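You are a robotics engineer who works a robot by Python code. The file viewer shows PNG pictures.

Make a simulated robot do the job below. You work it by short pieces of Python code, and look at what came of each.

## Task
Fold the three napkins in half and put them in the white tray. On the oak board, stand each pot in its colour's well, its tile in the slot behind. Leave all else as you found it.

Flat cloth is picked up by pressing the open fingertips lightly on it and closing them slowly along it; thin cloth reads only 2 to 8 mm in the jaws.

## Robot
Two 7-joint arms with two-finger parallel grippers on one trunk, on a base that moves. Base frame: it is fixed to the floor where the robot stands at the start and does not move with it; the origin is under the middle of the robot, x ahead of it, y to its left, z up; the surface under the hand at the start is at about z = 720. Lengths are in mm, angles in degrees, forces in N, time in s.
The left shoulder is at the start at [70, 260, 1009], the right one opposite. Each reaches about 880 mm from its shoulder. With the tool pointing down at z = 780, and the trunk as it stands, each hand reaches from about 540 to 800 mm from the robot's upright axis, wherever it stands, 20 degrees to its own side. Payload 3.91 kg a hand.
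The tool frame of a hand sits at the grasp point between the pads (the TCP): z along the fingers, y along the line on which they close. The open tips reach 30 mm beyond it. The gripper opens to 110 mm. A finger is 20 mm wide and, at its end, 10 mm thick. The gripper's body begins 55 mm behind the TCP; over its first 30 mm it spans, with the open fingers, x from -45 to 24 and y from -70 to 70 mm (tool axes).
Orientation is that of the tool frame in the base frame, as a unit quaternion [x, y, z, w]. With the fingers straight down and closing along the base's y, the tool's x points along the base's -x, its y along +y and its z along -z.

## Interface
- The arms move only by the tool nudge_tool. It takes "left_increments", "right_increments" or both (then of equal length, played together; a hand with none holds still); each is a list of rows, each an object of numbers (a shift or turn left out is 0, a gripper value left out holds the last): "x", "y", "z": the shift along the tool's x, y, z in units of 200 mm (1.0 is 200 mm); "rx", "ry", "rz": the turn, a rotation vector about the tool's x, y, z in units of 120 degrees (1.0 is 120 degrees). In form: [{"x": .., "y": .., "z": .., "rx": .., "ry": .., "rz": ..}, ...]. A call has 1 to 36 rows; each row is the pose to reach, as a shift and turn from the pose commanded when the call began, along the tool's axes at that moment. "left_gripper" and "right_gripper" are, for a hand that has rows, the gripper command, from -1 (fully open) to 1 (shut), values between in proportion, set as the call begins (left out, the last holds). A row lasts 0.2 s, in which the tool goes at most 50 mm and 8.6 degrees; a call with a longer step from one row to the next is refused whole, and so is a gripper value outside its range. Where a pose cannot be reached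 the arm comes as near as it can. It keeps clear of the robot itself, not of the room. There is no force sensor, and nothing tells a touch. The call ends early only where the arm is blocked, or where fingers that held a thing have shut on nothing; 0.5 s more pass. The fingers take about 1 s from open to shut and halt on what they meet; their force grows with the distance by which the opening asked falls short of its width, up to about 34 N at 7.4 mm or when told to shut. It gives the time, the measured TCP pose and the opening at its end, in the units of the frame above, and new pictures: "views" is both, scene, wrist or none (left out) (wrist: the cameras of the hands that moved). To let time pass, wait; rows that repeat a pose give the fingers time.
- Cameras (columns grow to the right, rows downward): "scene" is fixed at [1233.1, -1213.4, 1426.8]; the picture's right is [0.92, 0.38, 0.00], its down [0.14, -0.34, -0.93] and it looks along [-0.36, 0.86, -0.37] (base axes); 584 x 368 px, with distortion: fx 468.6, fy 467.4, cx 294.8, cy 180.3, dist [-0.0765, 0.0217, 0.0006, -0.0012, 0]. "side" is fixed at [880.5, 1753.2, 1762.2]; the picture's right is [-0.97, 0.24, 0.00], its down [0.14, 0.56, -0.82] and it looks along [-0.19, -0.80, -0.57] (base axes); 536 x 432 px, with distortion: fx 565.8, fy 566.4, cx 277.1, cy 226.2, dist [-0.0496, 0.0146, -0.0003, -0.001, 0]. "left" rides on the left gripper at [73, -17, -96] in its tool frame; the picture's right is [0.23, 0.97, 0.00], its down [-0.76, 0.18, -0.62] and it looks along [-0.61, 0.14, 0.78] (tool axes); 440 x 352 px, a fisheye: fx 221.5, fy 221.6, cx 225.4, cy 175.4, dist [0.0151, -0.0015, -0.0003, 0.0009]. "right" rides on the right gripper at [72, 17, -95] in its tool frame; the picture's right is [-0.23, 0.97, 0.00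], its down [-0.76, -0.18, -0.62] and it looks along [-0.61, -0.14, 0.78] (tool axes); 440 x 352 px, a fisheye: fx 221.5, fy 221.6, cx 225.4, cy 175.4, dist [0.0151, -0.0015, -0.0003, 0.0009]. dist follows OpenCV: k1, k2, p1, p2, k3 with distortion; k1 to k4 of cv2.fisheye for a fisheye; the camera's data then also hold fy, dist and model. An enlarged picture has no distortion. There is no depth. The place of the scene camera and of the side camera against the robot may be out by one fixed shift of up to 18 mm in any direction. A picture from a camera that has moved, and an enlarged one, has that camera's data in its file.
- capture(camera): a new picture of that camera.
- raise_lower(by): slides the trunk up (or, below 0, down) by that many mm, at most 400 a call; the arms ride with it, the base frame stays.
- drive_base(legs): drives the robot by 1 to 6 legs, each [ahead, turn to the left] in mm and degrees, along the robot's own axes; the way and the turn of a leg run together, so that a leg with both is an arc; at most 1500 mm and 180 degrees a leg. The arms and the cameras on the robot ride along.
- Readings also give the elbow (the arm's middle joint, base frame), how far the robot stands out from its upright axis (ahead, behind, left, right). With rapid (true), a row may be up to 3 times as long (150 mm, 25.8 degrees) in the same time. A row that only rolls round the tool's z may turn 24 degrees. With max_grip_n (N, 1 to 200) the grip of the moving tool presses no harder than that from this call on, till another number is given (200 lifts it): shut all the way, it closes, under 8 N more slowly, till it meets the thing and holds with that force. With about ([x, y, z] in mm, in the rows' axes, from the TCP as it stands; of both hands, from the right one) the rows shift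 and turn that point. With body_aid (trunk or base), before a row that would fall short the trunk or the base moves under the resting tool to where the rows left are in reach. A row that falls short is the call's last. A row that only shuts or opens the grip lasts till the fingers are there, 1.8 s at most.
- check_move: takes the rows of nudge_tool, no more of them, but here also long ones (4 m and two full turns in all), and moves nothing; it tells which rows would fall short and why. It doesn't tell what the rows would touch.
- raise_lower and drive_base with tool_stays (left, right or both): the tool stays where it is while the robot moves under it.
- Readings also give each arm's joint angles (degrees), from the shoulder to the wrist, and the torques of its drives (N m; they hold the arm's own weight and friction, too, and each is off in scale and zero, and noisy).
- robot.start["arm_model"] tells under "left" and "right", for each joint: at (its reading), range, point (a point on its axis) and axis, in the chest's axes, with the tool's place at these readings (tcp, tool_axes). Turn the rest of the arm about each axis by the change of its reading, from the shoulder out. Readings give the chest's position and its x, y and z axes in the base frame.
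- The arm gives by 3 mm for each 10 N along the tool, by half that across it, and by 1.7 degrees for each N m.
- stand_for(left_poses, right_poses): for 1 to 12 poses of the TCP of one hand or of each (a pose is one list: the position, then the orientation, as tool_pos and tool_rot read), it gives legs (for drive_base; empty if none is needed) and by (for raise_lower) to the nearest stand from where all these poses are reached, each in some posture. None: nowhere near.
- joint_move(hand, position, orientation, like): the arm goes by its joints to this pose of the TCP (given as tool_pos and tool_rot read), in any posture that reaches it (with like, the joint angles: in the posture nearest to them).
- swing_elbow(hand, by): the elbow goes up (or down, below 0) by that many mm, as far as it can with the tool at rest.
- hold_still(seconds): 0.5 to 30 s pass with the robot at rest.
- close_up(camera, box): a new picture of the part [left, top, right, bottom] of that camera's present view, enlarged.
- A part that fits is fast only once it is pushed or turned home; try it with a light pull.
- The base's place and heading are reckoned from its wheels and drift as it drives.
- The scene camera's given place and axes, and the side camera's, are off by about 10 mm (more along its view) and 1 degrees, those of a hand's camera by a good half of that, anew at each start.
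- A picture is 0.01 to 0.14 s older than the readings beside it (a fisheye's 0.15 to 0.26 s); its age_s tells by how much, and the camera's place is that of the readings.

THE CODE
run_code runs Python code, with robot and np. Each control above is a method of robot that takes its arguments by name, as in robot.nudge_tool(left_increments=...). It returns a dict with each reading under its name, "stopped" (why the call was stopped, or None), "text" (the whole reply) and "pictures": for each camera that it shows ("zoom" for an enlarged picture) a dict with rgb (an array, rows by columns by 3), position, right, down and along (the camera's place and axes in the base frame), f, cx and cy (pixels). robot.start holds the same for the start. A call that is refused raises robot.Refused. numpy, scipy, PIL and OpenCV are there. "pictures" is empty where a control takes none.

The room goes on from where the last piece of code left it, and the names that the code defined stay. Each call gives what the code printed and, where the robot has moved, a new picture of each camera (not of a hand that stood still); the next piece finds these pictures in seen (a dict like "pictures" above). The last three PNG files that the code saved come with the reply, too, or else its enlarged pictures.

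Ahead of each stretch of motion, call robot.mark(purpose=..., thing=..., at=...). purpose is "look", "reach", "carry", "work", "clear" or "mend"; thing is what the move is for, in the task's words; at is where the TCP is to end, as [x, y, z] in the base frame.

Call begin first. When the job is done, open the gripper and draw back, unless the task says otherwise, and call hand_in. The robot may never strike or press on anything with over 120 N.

Request:
begin()

```text
The code runs in /workdir/runs/start0.
t: 0.0
left_tool_pos: [403.3, 484.2, 911.3]
left_tool_rot: [0.0, 1.0, 0.0, 0.0]
left_opening: 110.0
left_joint angles: [-18.6, 126.8, 19.0, 115.5, -70.4, 29.3, 132.9]
left_joint torques: [10.58, 12.4, 6.24, -2.97, -0.05, 0.07, -0.01]
left_elbow: [173.0, 557.0, 1222.0]
right_tool_pos: [456.5, -21.6, 972.0]
right_tool_rot: [0.0, 1.0, 0.0, 0.0]
right_opening: 110.0
right_joint angles: [135.5, 2.7, -110.0, 98.8, -64.8, 42.2, -172.5]
right_joint torques: [17.03, 5.24, 5.02, -3.72, -0.1, -0.07, 0.18]
right_elbow: [343.0, -249.0, 1272.0]
trunk travel left (down, up): [-519.0, 421.0]
robot x, y, heading: [0.8, -1.3, 0.1]
stands out: [500.0, 280.0, 640.0, 330.0]
chest position: [0.0, 0.2, 1008.5]
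chest axes: [[1.0, 0.0, -0.0001], [0.0, 1.0, -0.0002], [0.0001, 0.0002, 1.0]]
at 0 s; pictures: scene, right, left, side
```

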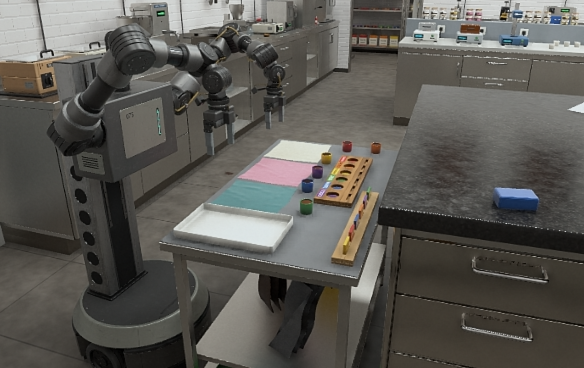

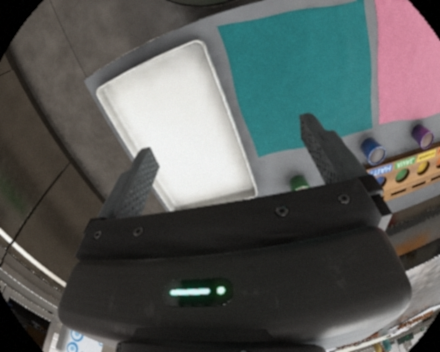

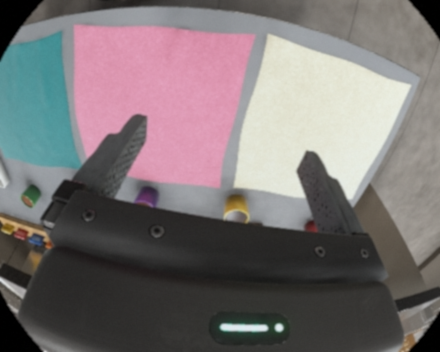

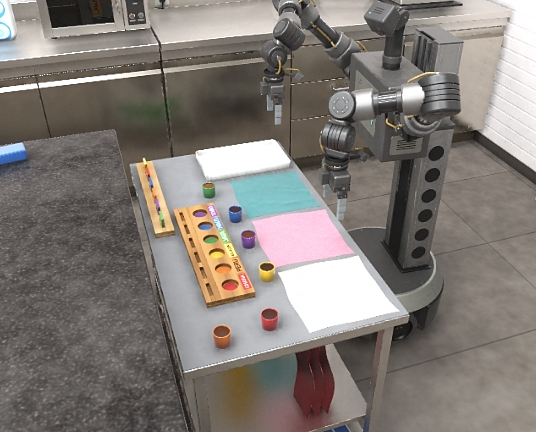

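```python
import numpy as np, cv2, json
from PIL import Image
S=robot.start
print(S.keys())
for k,v in S['pictures'].items():
    print(k,{a:(b if a!='rgb' else b.shape) for a,b in v.items()})
print(S['arm_model'])
z1=robot.close_up(camera='side',box=[120,140,280,360])
z2=robot.close_up(camera='scene',box=[280,130,400,280])
print(z1['text'])
print({a:(b if a!='rgb' else b.shape) for a,b in z1['pictures']['zoom'].items()})
```

```text
dict_keys(['stopped', 'text', 't', 'left_tool_pos', 'left_tool_rot', 'left_opening', 'left_joint angles', 'left_joint torques', 'left_elbow', 'right_tool_pos', 'right_tool_rot', 'right_opening', 'right_joint angles', 'right_joint torques', 'right_elbow', 'trunk travel left (down, up)', 'robot x, y, heading', 'stands out', 'chest position', 'chest axes', 'pictures', 'arm_model'])
scene {'position': array([ 1233.1, -1213.4,  1426.8]), 'right': array([0.923 , 0.3847, 0.    ]), 'down': array([ 0.1416, -0.3397, -0.9298]), 'along': array([-0.3577,  0.8583, -0.368 ]), 'f': 468.6, 'cx': 294.8, 'cy': 180.3, 'fy': 467.4, 'dist': array([-0.0765,  0.0217,  0.0006, -0.0012,  0.    ]), 'model': 'radial', 'age_s': 0.021, 'rgb': (368, 584, 3)}
right {'position': array([ 384.5,   -4.2, 1066.7]), 'right': array([0.2286, 0.9735, 0.0021]), 'down': array([ 0.7613, -0.1801,  0.6229]), 'along': array([ 0.6068, -0.1408, -0.7823]), 'f': 221.5, 'cx': 225.4, 'cy': 175.4, 'fy': 221.6, 'dist': array([ 0.0151, -0.0015, -0.0003,  0.0009]), 'model': 'fisheye', 'age_s': 0.216, 'rgb': (352, 440, 3)}
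left {'position': array([ 330.5,  467.5, 1007.3]), 'right': array([-0.2259,  0.9742,  0.0018]), 'down': array([0.7616, 0.1756, 0.6238]), 'along': array([ 0.6073,  0.1422, -0.7816]), 'f': 221.5, 'cx': 225.4, 'cy': 175.4, 'fy': 221.6, 'dist': array([ 0.0151, -0.0015, -0.0003,  0.0009]), 'model': 'fisheye', 'age_s': 0.244, 'rgb': (352, 440, 3)}
side {'position': array([ 880.5, 1753.2, 1762.2]), 'right': array([-0.9717,  0.2364,  0.    ]), 'down': array([ 0.1355,  0.5568, -0.8195]), 'along': array([-0.1937, -0.7963, -0.573 ]), 'f': 565.8, 'cx': 277.1, 'cy': 226.2, 'fy': 566.4, 'dist': array([-0.0496,  0.0146, -0.0003, -0.001 ,  0.    ]), 'model': 'radial', 'age_s': 0.051, 'rgb': (432, 536, 3)}
{'left': {'at': [-18.57, 126.8, 19.03, 115.45, -70.37, 29.28, 132.87], 'range': [[-66.0, 170.0], [-23.0, 147.0], [-147.0, 147.0], [2.0, 144.0], [-84.0, 84.0], [-115.0, 115.0], [-172.0, 172.0]], 'point': [[69.9, 187.6, 0.1], [69.9, 259.9, 0.1], [91.5, 350.8, 64.6], [172.4, 556.8, 213.4], [377.0, 455.9, 160.8], [402.8, 483.7, 93.2], [402.9, 483.7, 38.2]], 'axis': [[0.0, -1.0, -0.0002], [0.948, 0.0001, -0.3183], [-0.1907, -0.8006, -0.568], [0.0681, 0.5665, -0.8213], [-0.593, -0.639, -0.4899], [-0.7328, 0.6805, -0.0005], [-0.001, -0.0003, 1.0]], 'slides': [False, False, False, False, False, False, False], 'tcp': [403.0, 483.7, -96.8], 'tool_axes': [[-1.0, 0.0001, -0.001], [0.0001, 1.0, 0.0003], [0.001, 0.0003, -1.0]]}, 'right': {'at': [135.52, 2.66, -110.05, 98.75, -64.79, 42.22, -172.46], 'range': [[-66.0, 170.0], [-23.0, 147.0], [-147.0, 147.0], [2.0, 144.0], [-84.0, 84.0], [-115.0, 115.0], [-172.0, 172.0]], 'point': [[69.9, -188.0, 0.0], [69.9, -260.4, 0.0], [149.3, -265.6, 80.9], [343.2, -248.9, 263.3], [404.3, -29.0, 211.1], [456.0, -22.1, 153.7], [456.1, -22.1, 98.7]], 'axis': [[0.0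, -1.0, -0.0002], [0.7136, 0.0002, -0.7006], [0.6998, -0.0465, 0.7128], [-0.6592, 0.3423, 0.6695], [0.7335, 0.0968, 0.6727], [-0.1311, 0.9914, 0.0003], [0.0009, 0.0004, -1.0]], 'slides': [False, False, False, False, False, False, False], 'tcp': [456.2, -22.0, -36.3], 'tool_axes': [[-1.0, 0.0001, -0.0009], [0.0001, 1.0, 0.0004], [0.0009, 0.0004, -1.0]]}}
1.96 times; it has an f, cx and cy of its own
{'position': array([ 880.5, 1753.2, 1762.2]), 'right': array([-0.9717,  0.2364,  0.    ]), 'down': array([ 0.1355,  0.5568, -0.8195]), 'along': array([-0.1937, -0.7963, -0.573 ]), 'f': 1111.0, 'cx': 420.1, 'cy': 169.7, 'age_s': 0.051, 'rgb': (434, 536, 3)}
at 0 s; pictures: 002_zoom.png, 003_zoom.png
```

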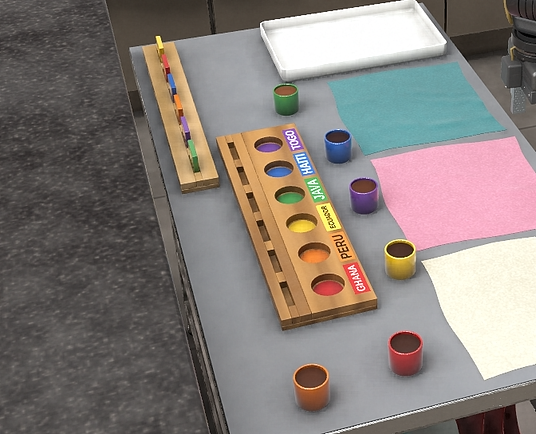

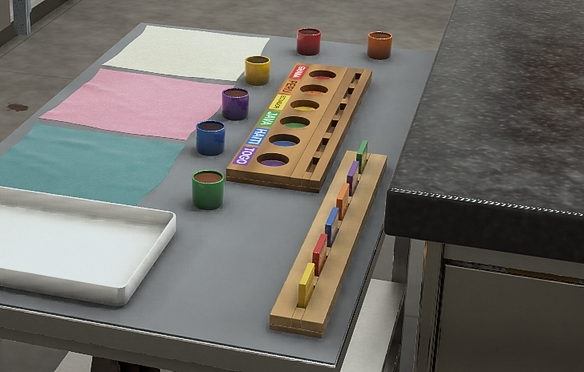

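```python
def ray(p,u,v):
    f=p['f'];fy=p.get('fy',f)
    K=np.array([[f,0,p['cx']],[0,fy,p['cy']],[0,0,1.]])
    pt=np.array([[[u,v]]],float)
    if p.get('model')=='fisheye':
        n=cv2.fisheye.undistortPoints(pt,K,np.array(p['dist'],float).reshape(4,1))[0,0]
    elif p.get('model')=='radial':
        n=cv2.undistortPoints(pt,K,np.array(p['dist'],float))[0,0]
    else:
        n=np.array([(u-p['cx'])/f,(v-p['cy'])/fy])
    d=n[0]*np.array(p['right'])+n[1]*np.array(p['down'])+np.array(p['along'])
    return np.array(p['position'],float),d/np.linalg.norm(d)
def onz(p,u,v,z):
    o,d=ray(p,u,v); return o+d*(z-o[2])/d[2]
def proj(p,X):
    X=np.atleast_2d(np.array(X,float))-p['position']
    c=np.stack([X@p['right'],X@p['down'],X@p['along']],1)
    f=p['f'];fy=p.get('fy',f)
    if p.get('model')=='fisheye':
        r=np.hypot(c[:,0],c[:,1]);th=np.arctan2(r,c[:,2]);k=p['dist']
        td=th*(1+k[0]*th**2+k[1]*th**4+k[2]*th**6+k[3]*th**8)
        a=c[:,0]/np.maximum(r,1e-9)*td;b=c[:,1]/np.maximum(r,1e-9)*td
    else:
        a=c[:,0]/c[:,2];b=c[:,1]/c[:,2]
        if p.get('model')=='radial':
            k=p['dist'];r2=a*a+b*b;s=1+k[0]*r2+k[1]*r2**2+k[4]*r2**3
            a,b=a*s+2*k[2]*a*b+k[3]*(r2+2*a*a),b*s+k[2]*(r2+2*b*b)+2*k[3]*a*b
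    return np.stack([a*f+p['cx'],b*fy+p['cy']],1)
def tri(obs):
    A=np.zeros((3,3));b=np.zeros(3);rs=[]
    for p,u,v in obs:
        o,d=ray(p,u,v);M=np.eye(3)-np.outer(d,d);A+=M;b+=M@o;rs.append((o,M))
    X=np.linalg.solve(A,b)
    return X,[float(np.linalg.norm(M@(X-o))) for o,M in rs]
def zoom(cam,box):
    return robot.close_up(camera=cam,box=box)['pictures']['zoom']
def save(p,name,s=1,crop=None):
    im=p['rgb'] if isinstance(p,dict) else p
    if crop is not None: im=im[crop[1]:crop[3],crop[0]:crop[2]]
    im=Image.fromarray(np.ascontiguousarray(im).astype(np.uint8))
    if s!=1: im=im.resize((int(im.width*s),int(im.height*s)),Image.BICUBIC)
    im.save(name)
P0=S['pictures']
zA=zoom('side',[170,195,270,315]); save(zA,'a.png',2)
zB=zoom('side',[125,150,205,245]); save(zB,'b.png',2)
zC=zoom('scene',[315,180,395,275]); save(zC,'c.png',2)
```

```text
at 0 s; pictures: a.png, b.png, c.png
```

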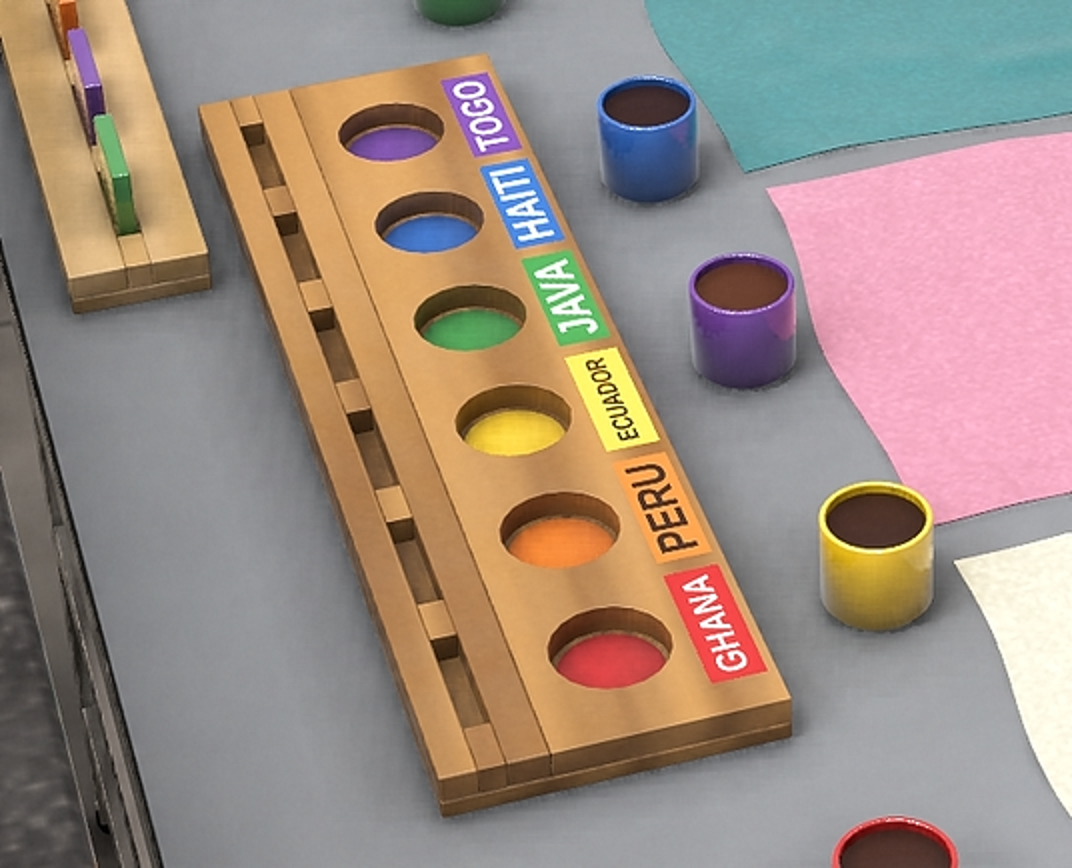

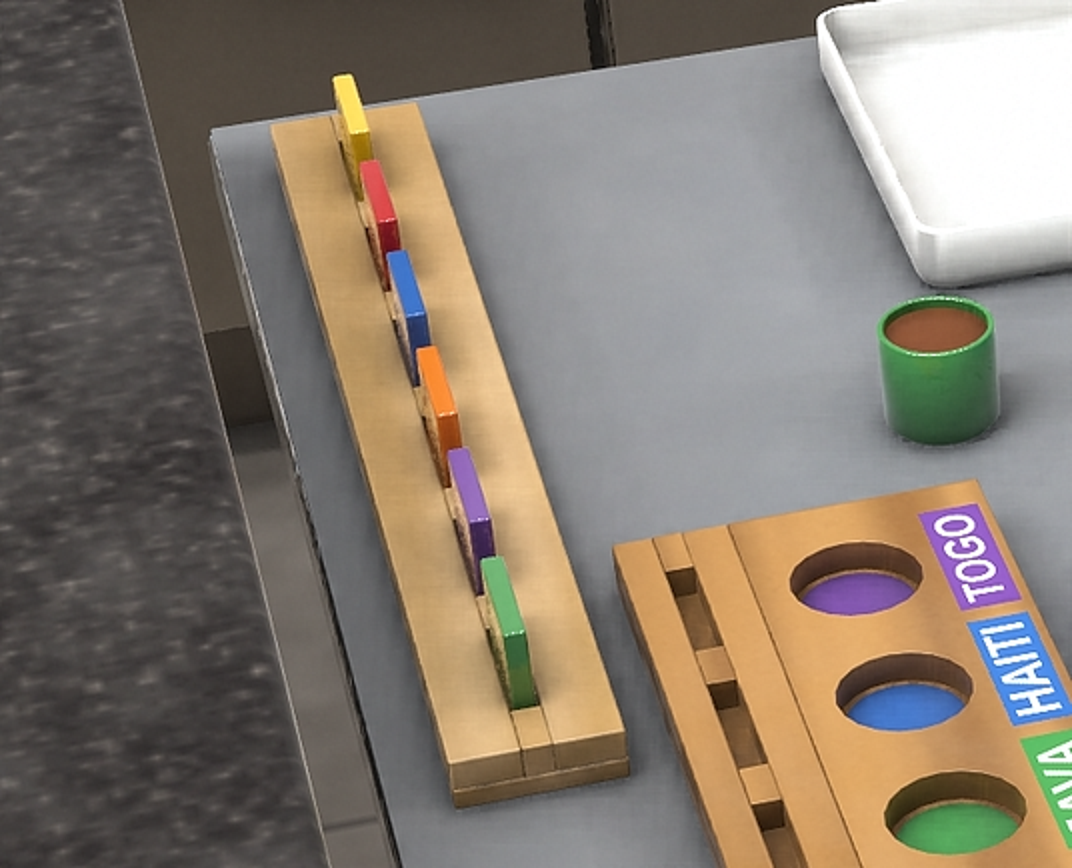

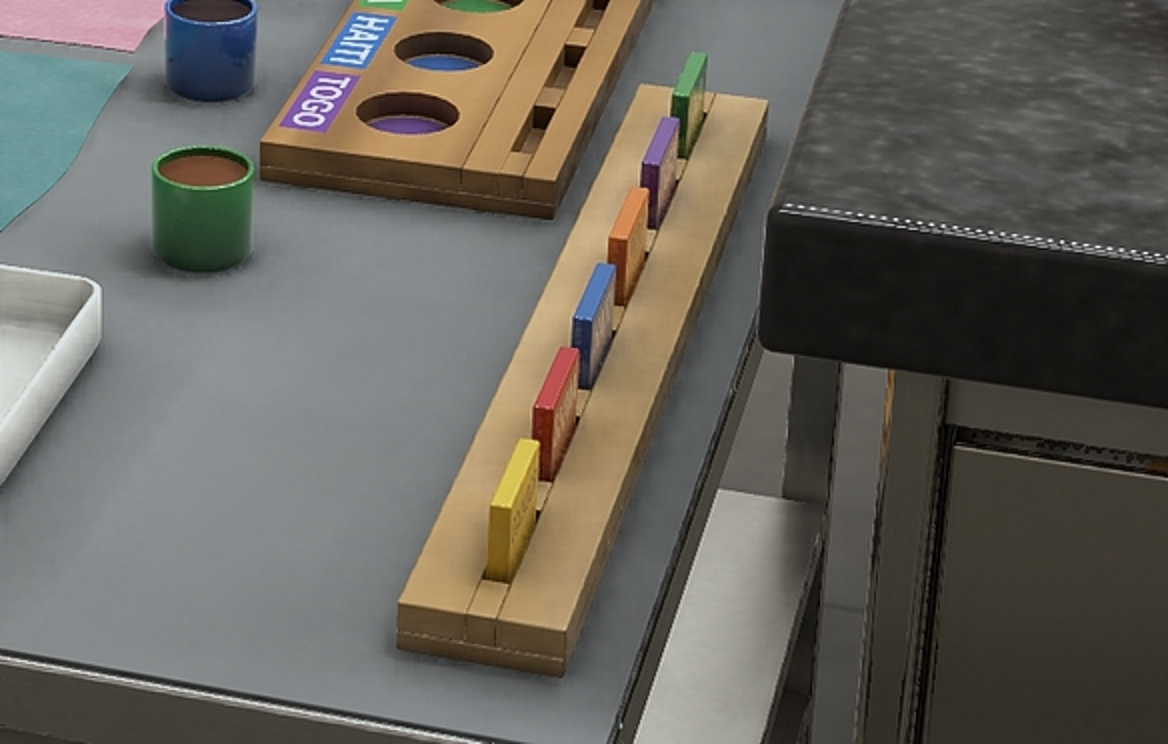

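```python
zD=zoom('scene',[295,135,390,215]); save(zD,'a.png',2)
zE=zoom('side',[205,230,410,360]); save(zE,'b.png',2)
zF=zoom('side',[185,130,365,275]); save(zF,'c.png',2)
for z in (zA,zB,zC,zD,zE,zF): print(z['f'],z['cx'],z['cy'],z['rgb'].shape)
```

```text
2043.2 474.6 112.6 (434, 536, 3)
2578.1 780.1 348.1 (434, 536, 3)
1818.1 56.9 1.2 (372, 584, 3)
2166.7 70.3 210.9 (372, 584, 3)
1471.8 188.1 37.0 (434, 536, 3)
1680.7 274.0 287.4 (434, 536, 3)
at 0 s; pictures: a.png, b.png, c.png
```

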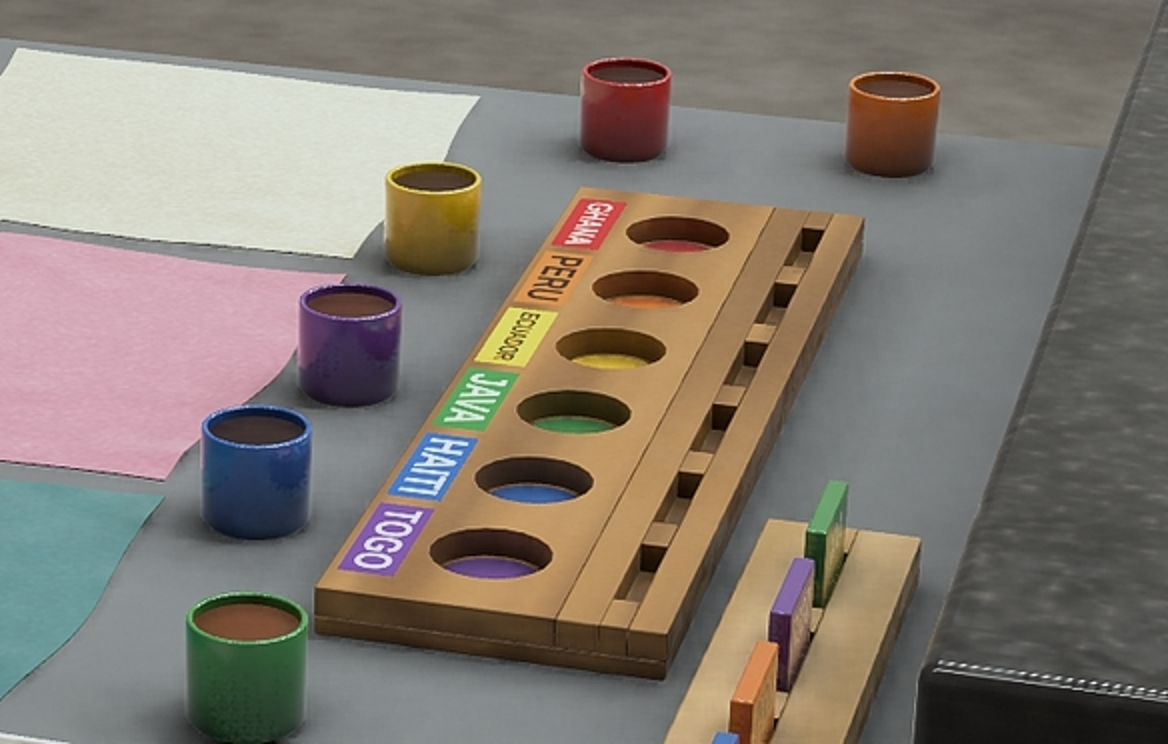

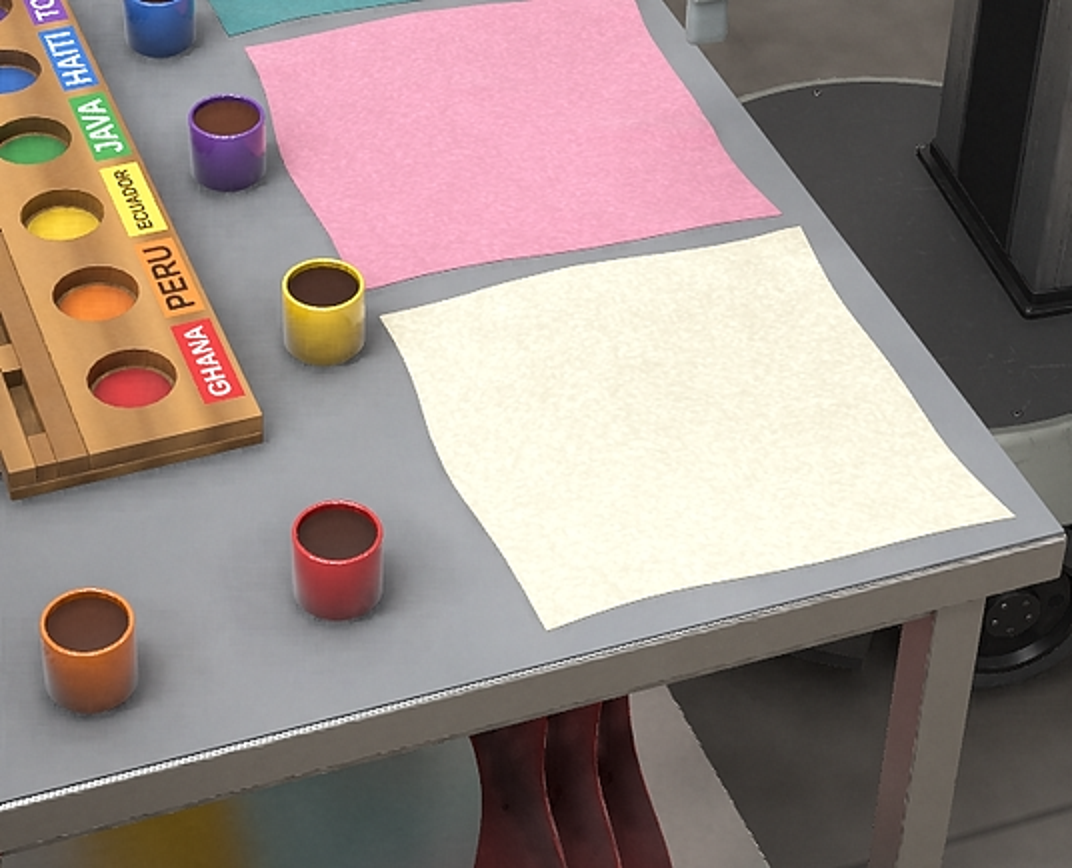

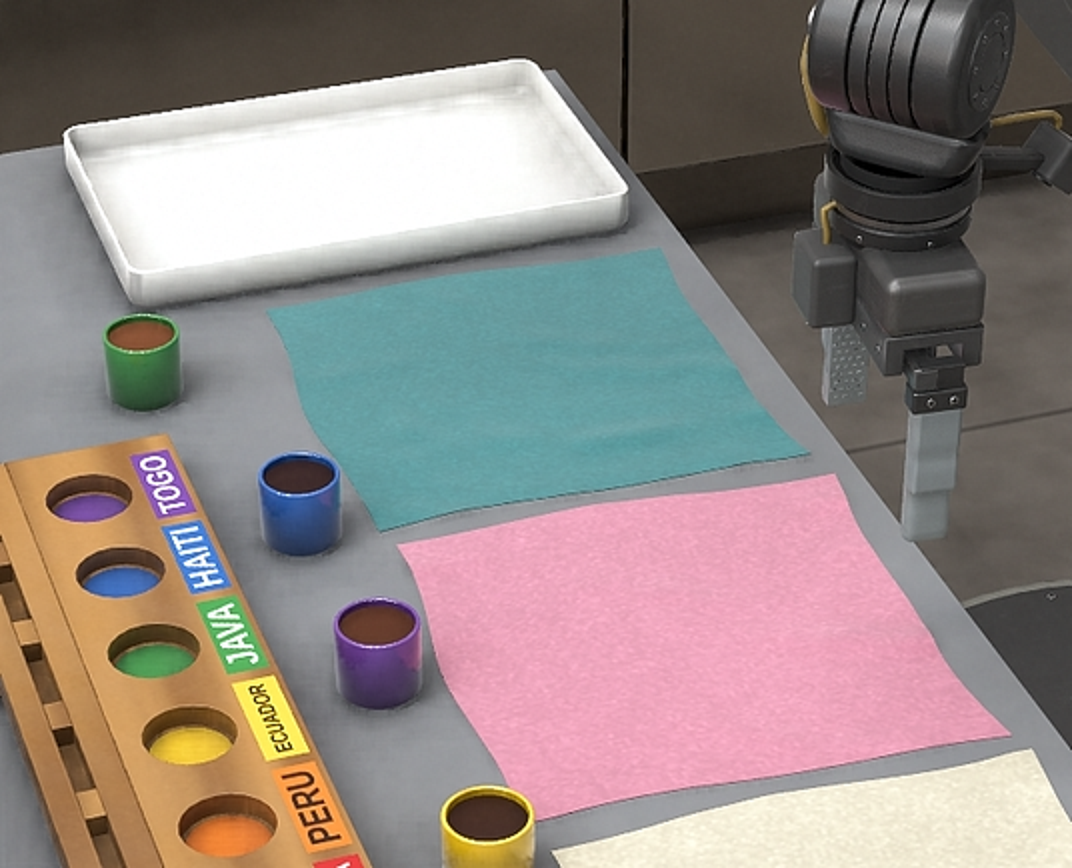

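```python
zG=zoom('scene',[155,130,345,265]); save(zG,'a.png',2)
save(P0['left'],'b.png',2.5); save(P0['right'],'c.png',2.5)
```

```text
at 0 s; pictures: a.png, b.png, c.png
```

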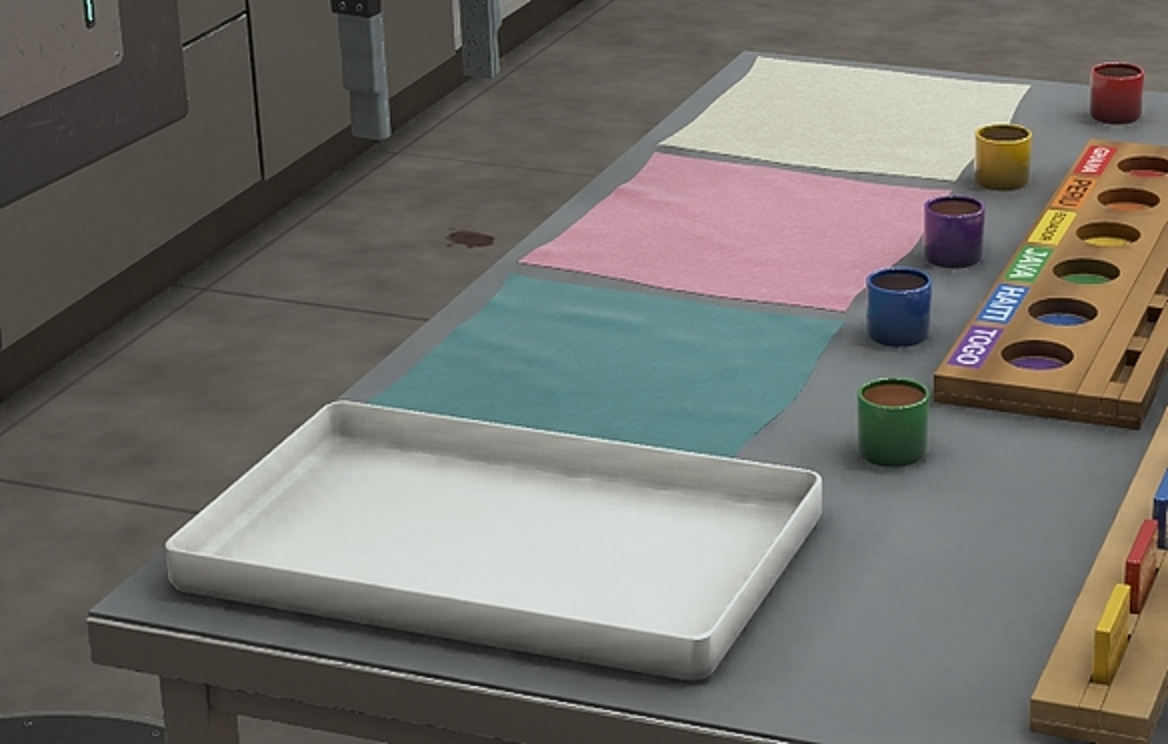

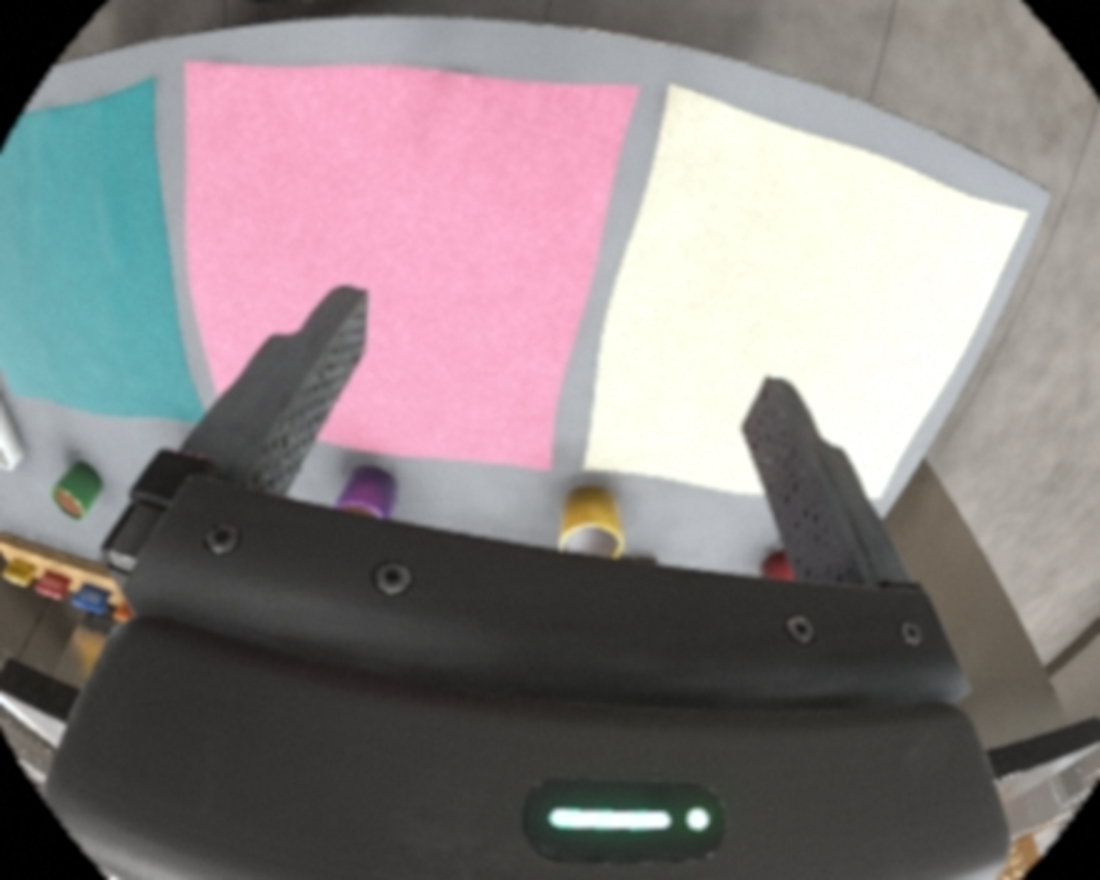

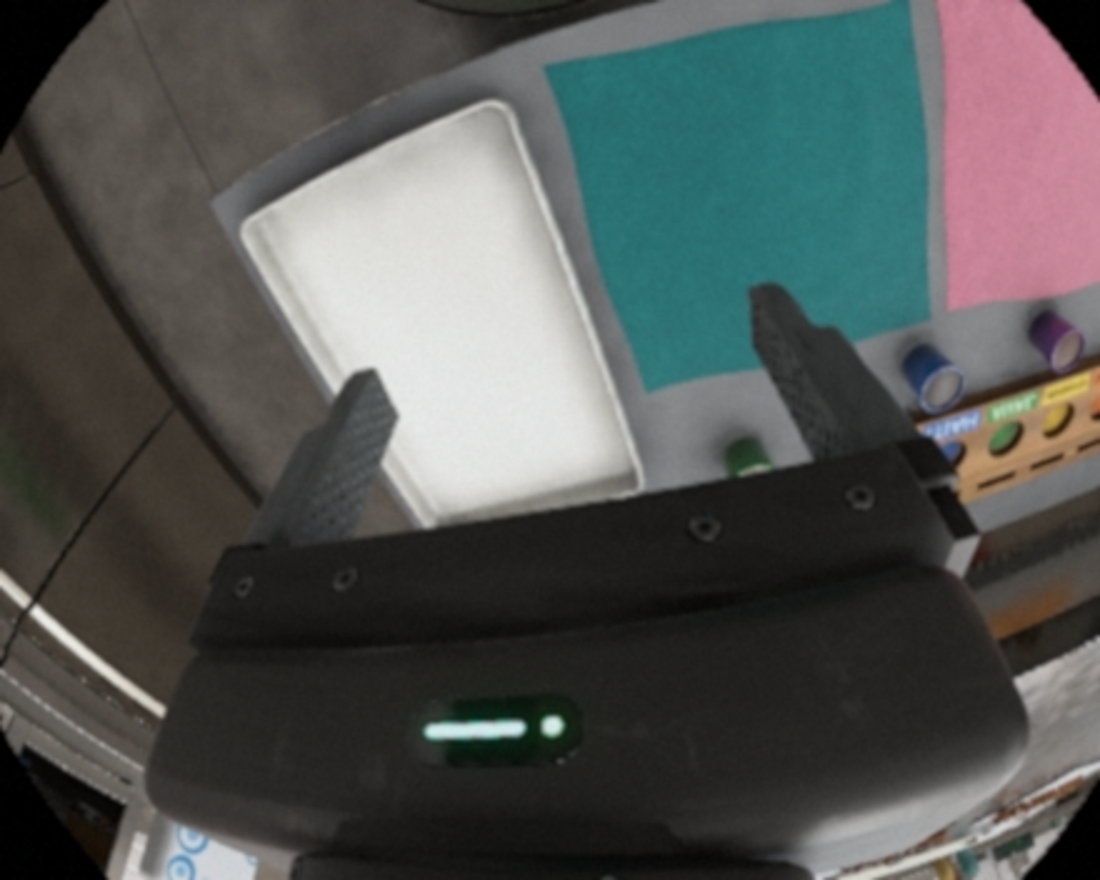

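```python
from scipy.spatial.transform import Rotation as Rot
def tipcorners(pos,q,op):
    R=Rot.from_quat(q).as_matrix();out={}
    for sy in (1,-1):
        for sx in (1,-1):
            for nm,yy in (('i',op/2),('o',op/2+10)):
                out[(sy,sx,nm)]=np.array(pos)+R@np.array([10*sx,sy*yy,30])
    return out
def overlay(p,pts,s=2,col=(255,0,0)):
    im=np.array(Image.fromarray(p['rgb']).resize((int(p['rgb'].shape[1]*s),int(p['rgb'].shape[0]*s)),Image.BICUBIC))
    for u,v in proj(p,pts):
        if abs(u)<5000 and abs(v)<5000: cv2.circle(im,(int(round((u+.5)*s-.5)),int(round((v+.5)*s-.5))),2,col,-1)
    return im
TL=tipcorners(S['left_tool_pos'],S['left_tool_rot'],110);TR=tipcorners(S['right_tool_pos'],S['right_tool_rot'],110)
pts=np.array(list(TL.values())+list(TR.values()))
zH=zoom('scene',[195,100,292,162]); save(overlay(zH,pts),'a.png')
zI=zoom('side',[285,160,375,232]); save(overlay(zI,pts),'b.png')
zJ=zoom('side',[230,65,320,137]); save(overlay(zJ,pts),'c.png')
```

```text
at 0 s; pictures: a.png, b.png, c.png
```

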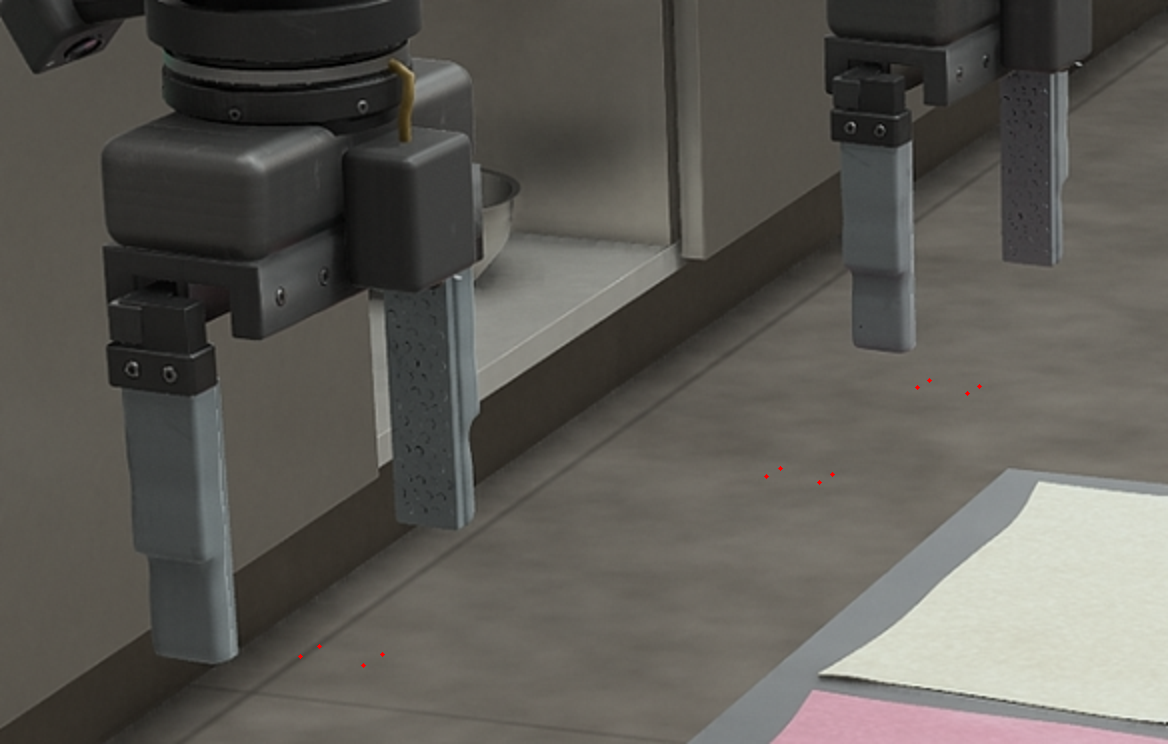

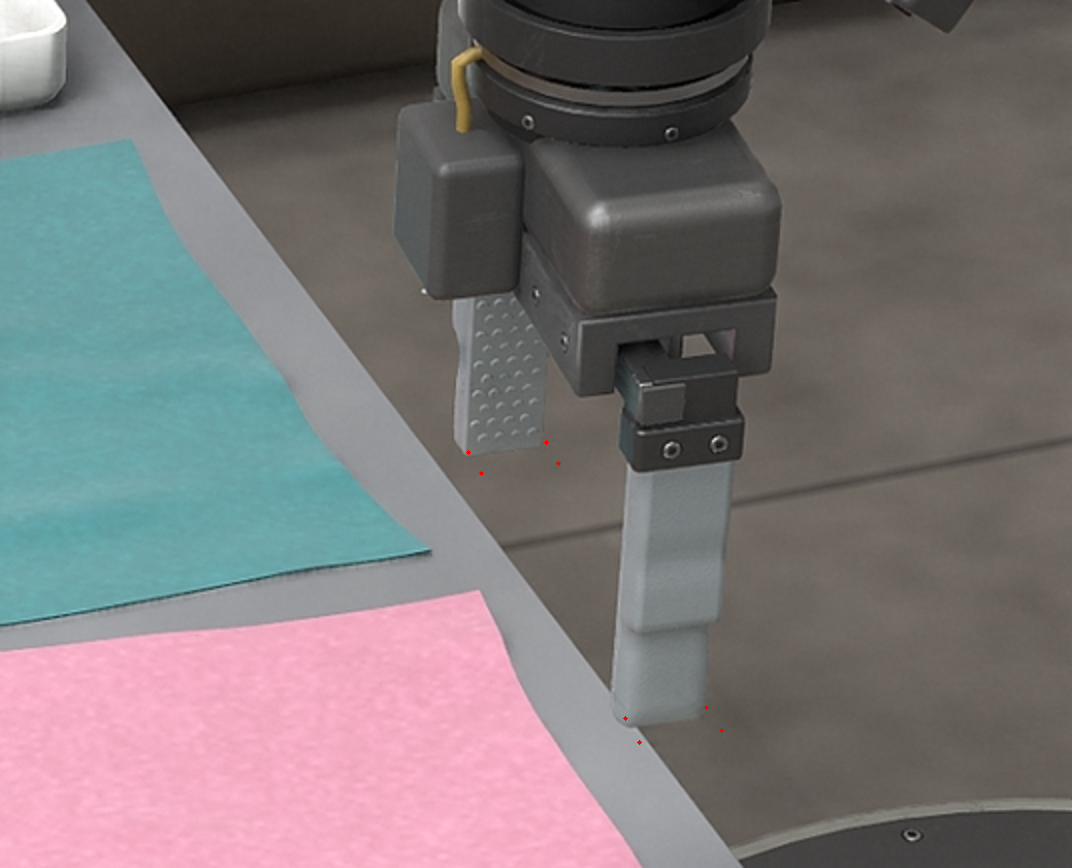

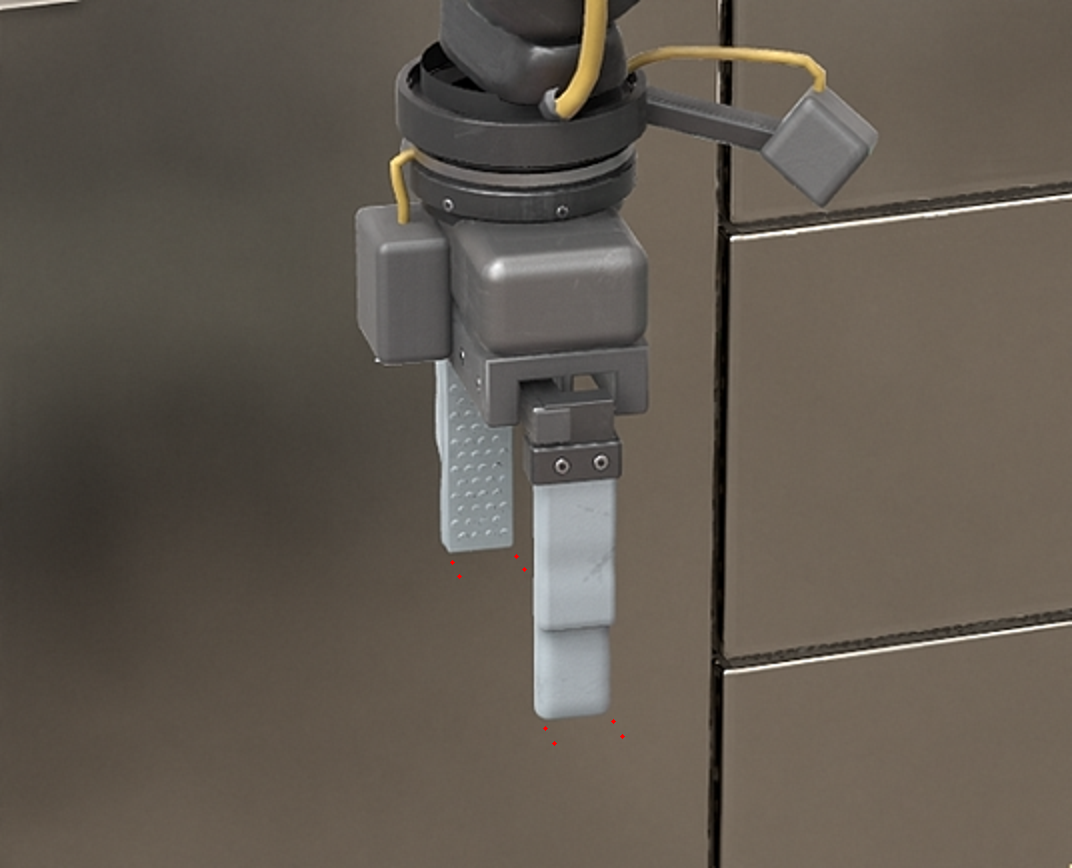

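```python
from scipy.optimize import least_squares
OBS=[]  # (cam,pic,u,v,point,sigma)
def add(cam,pic,s,d,sig=1.0):
    for k,(u,v) in d.items(): OBS.append((cam,pic,(u+.5)/s-.5,(v+.5)/s-.5,k,sig))
FIX={}
def tipmid(pos,q,op,sy,outer):
    return np.array(pos)+Rot.from_quat(q).apply([0,sy*(op/2+(10 if outer else 0)),30])
for h in ('left','right'):
    for sy in (1,-1):
        for o in (0,1): FIX[f'{h}0_{sy}_{o}']=tipmid(S[h+'_tool_pos'],S[h+'_tool_rot'],110,sy,o)
add('scene',zH,2,{'right0_1_0':(427,526),'right0_-1_1':(186,662),'left0_1_0':(1027,264),'left0_-1_1':(878,351)},1.0)
add('side',zI,2,{'left0_-1_0':(505,450),'left0_1_1':(665,722)},1.0)
add('side',zJ,2,{'right0_-1_0':(481,549),'right0_1_1':(575,717)},1.0)
add('side',zE,2,dict(pFR=(246,47),pNL=(782,214),cFR=(380,316),cNR=(801,227),cNL=(1016,517),cFL=(547,629),tFL=(229,36),TNL=(1066,535),potR=(337,531),potO=(88,621)),0.7)
add('side',zF,2,dict(tFR=(268,311),tNR=(662,249),tNL=(811,454),tFL=(380,531),pFR=(398,545),pNR=(835,475),pNL=(1012,736),cNR=(1032,750),TNR=(555,70)),0.7)
add('scene',zG,2,dict(cNL=(757,57),cFL=(1031,86),cNR=(659,145),cFR=(957,181),pNL=(655,153),pFL=(951,191),pNR=(518,262),pFR=(845,311),tNL=(512,275),tFL=(844,321),TNL=(745,52),TNR=(89,613)),0.8)
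add('left',P0['left'],2.5,dict(tNL=(156,76),pNR=(185,62),pNL=(638,87),cNR=(669,85),cNL=(1029,213),pFL=(551,469),cFR=(584,469),TNL=(1049,190)),0.6)
add('right',P0['right'],2.5,dict(tNR=(544,67),tFR=(648,393),tFL=(930,320),pFR=(949,310),TNR=(212,203)),0.6)
add('side',zA,2,dict(bFR=(199,105),bNR=(487,55),bNL=(790,700),bFL=(438,780),wP=(391,132),wB=(429,222),wG=(470,317),wY=(514,420),wO=(560,530),wR=(610,647),potB=(647,102),potP=(742,282),potY=(876,515)),0.7)
add('scene',zD,2,dict(bNL=(581,187),bFL=(864,216),bFR=(667,634),bNR=(315,588),wR=(677,234),wO=(645,289),wY=(611,348),wG=(574,412),wB=(534,480),wP=(491,553),potR=(626,71),potO=(894,85),potY=(433,177),potP=(351,302),potB=(257,425),potG=(247,616)),0.7)
add('side',zB,2,dict(potG=(937,325),rFR=(271,125),rNR=(416,103),rNL=(625,731),rFL=(449,764),kY=(351,104),kR=(380,191),kB=(408,283),kO=(438,380),kP=(470,485),kG=(504,595)),0.8)
add('scene',zC,2,dict(rNL=(639,85),rFL=(769,99),rFR=(567,629),rNR=(398,602),kY=(514,473),kR=(556,379),kB=(594,292),kO=(629,213),kP=(660,141),kG=(689,74)),0.8)
CAMS=['scene','side','left','right']
CAL={c:np.zeros(6) for c in CAMS}
def corr(cam,p,c=None):
    c=CAL[cam] if c is None else c
    M=np.stack([p['right'],p['down'],p['along']],1)
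    U,_,Vt=np.linalg.svd(M);M=U@Vt
    M2=M@Rot.from_rotvec(np.radians(c[:3])).as_matrix()
    q=dict(p);q['right'],q['down'],q['along']=M2.T;q['position']=np.array(p['position'])+M@c[3:]
    return q
PT={}
def bundle(verbose=True):
    names=sorted({o[4] for o in OBS if o[4] not in FIX})
    x0=[CAL[c] for c in CAMS]
    for n in names:
        if n not in PT:
            ob=[(corr(o[0],o[1]),o[2],o[3]) for o in OBS if o[4]==n]
            PT[n]=tri(ob)[0] if len(ob)>1 else onz(*ob[0],730)
        x0.append(PT[n])
    x0=np.concatenate(x0)
    groups={}
    for o in OBS: groups.setdefault(id(o[1]),[]).append(o)
    def res(x,det=False):
        cal={c:x[6*i:6*i+6] for i,c in enumerate(CAMS)}
        P={n:x[24+3*i:27+3*i] for i,n in enumerate(names)};P.update(FIX)
        r=[];dd=[]
        for g in groups.values():
            q=corr(g[0][0],g[0][1],cal[g[0][0]])
            uv=proj(q,[P[o[4]] for o in g])
            for o,w in zip(g,uv):
                e=(w-[o[2],o[3]]);r+=list(e/o[5]);dd.append((o[0],o[4],e.round(1)))
        for c in CAMS:
            s=(1.0,14) if c in('scene','side') else (0.6,5)
            r+=list(cal[c][:3]/s[0])+list(cal[c][3:]/s[1])
        r+=EXTRA(P)
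        return dd if det else np.array(r)
    sol=least_squares(res,x0,loss='soft_l1',f_scale=2.0,x_scale='jac')
    x=sol.x
    for i,c in enumerate(CAMS): CAL[c]=x[6*i:6*i+6]
    for i,n in enumerate(names): PT[n]=x[24+3*i:27+3*i]
    if verbose:
        for c in CAMS: print(c,CAL[c].round(2))
        print('cost',sol.cost,[d for d in res(x,True) if np.abs(d[2]).max()>1.2])
def EXTRA(P):
    r=[]
    for grp,s in ((['TNL','TNR'],0.5),(['bFR','bNR','bNL','bFL','wP','wB','wG','wY','wO','wR'],0.3),(['rFR','rNR','rNL','rFL'],0.3),(['pot'+c for c in 'ROYGBP'],0.3),(['k'+c for c in 'ROYGBP'],0.3)):
        z=np.array([P[g][2] for g in grp]);r+=list((z-z.mean())/s)
    return r
bundle()
for n in sorted(PT): print(n,PT[n].round(1))
```

```text
scene [ -1.07  -0.54  -0.22 -10.06   7.88  -6.71]
side [-0.02 -0.13 -0.2   9.05  3.13 16.15]
left [ 0.3  -0.25 -0.41 -0.5   2.75 -3.23]
right [  0.14  -0.45   0.31  -2.35   2.98 -16.67]
cost 19.314786589433986 []
TNL [281.9 779.5 718. ]
TNR [ 380.2 -271.8  718.5]
bFL [792.4 636.1 739. ]
bFR [838.7 168.8 739. ]
bNL [659.9 623.  739. ]
bNR [705.9 156.  738.8]
cFL [553.7 784.3 720.3]
cFR [577.3 537.5 720.5]
cNL [303.1 765.4 721.4]
cNR [326.7 517.2 721.5]
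kB [898.9  16.9 768.3]
kG [878.3 237.7 768.4]
kO [892.1  90.4 768.4]
kP [885.1 164.3 768.3]
kR [905.7 -56.9 768.3]
kY [ 912.8 -130.5  768.4]
pFL [582.3 514.7 720.8]
pFR [597.4 266.9 720.8]
pNL [332.  502.6 720.4]
pNR [346.5 254.9 720.6]
potB [646.3 245.5 760.5]
potG [708.7  79.8 760.4]
potO [771.6 767.4 760.4]
potP [631.9 388.3 760.3]
potR [645.7 736.  760.4]
potY [611.  550.6 760.5]
rFL [903.6 290.9 738.7]
rFR [ 947.1 -176.   738.7]
rNL [844.3 284.5 738.5]
rNR [ 888.1 -182.3  738.6]
tFL [604.4 250.1 719.9]
tFR [624.7   2.4 719.5]
tNL [353.9 232.8 720.8]
tNR [373.7 -16.9 718.8]
wB [749.4 284.2 739. ]
wG [742.  357.6 739. ]
wO [727.2 505.2 739. ]
wP [756.7 210.7 739.1]
wR [719.9 578.4 739. ]
wY [734.5 431.7 739. ]
at 0 s; pictures: none, as the robot has not moved
```

```python
for h,T,nm in (('left',TL,'a.png'),('right',TR,'b.png')):
    p=P0[h];s=5
    im=np.array(Image.fromarray(p['rgb']).resize((440*s,352*s),Image.BICUBIC))
    im=np.clip(255*(im/255.)**0.7,0,255).astype(np.uint8)
    for q,col in ((p,(255,0,0)),(corr(h,p),(0,255,0))):
        for k,X in T.items():
            u,v=proj(q,X)[0]
            cv2.circle(im,(int((u+.5)*s),int((v+.5)*s)),2,col,-1)
    save(im,nm,1,crop=(110*s,90*s,350*s,220*s))
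```

```text
at 0 s; pictures: a.png, b.png
```

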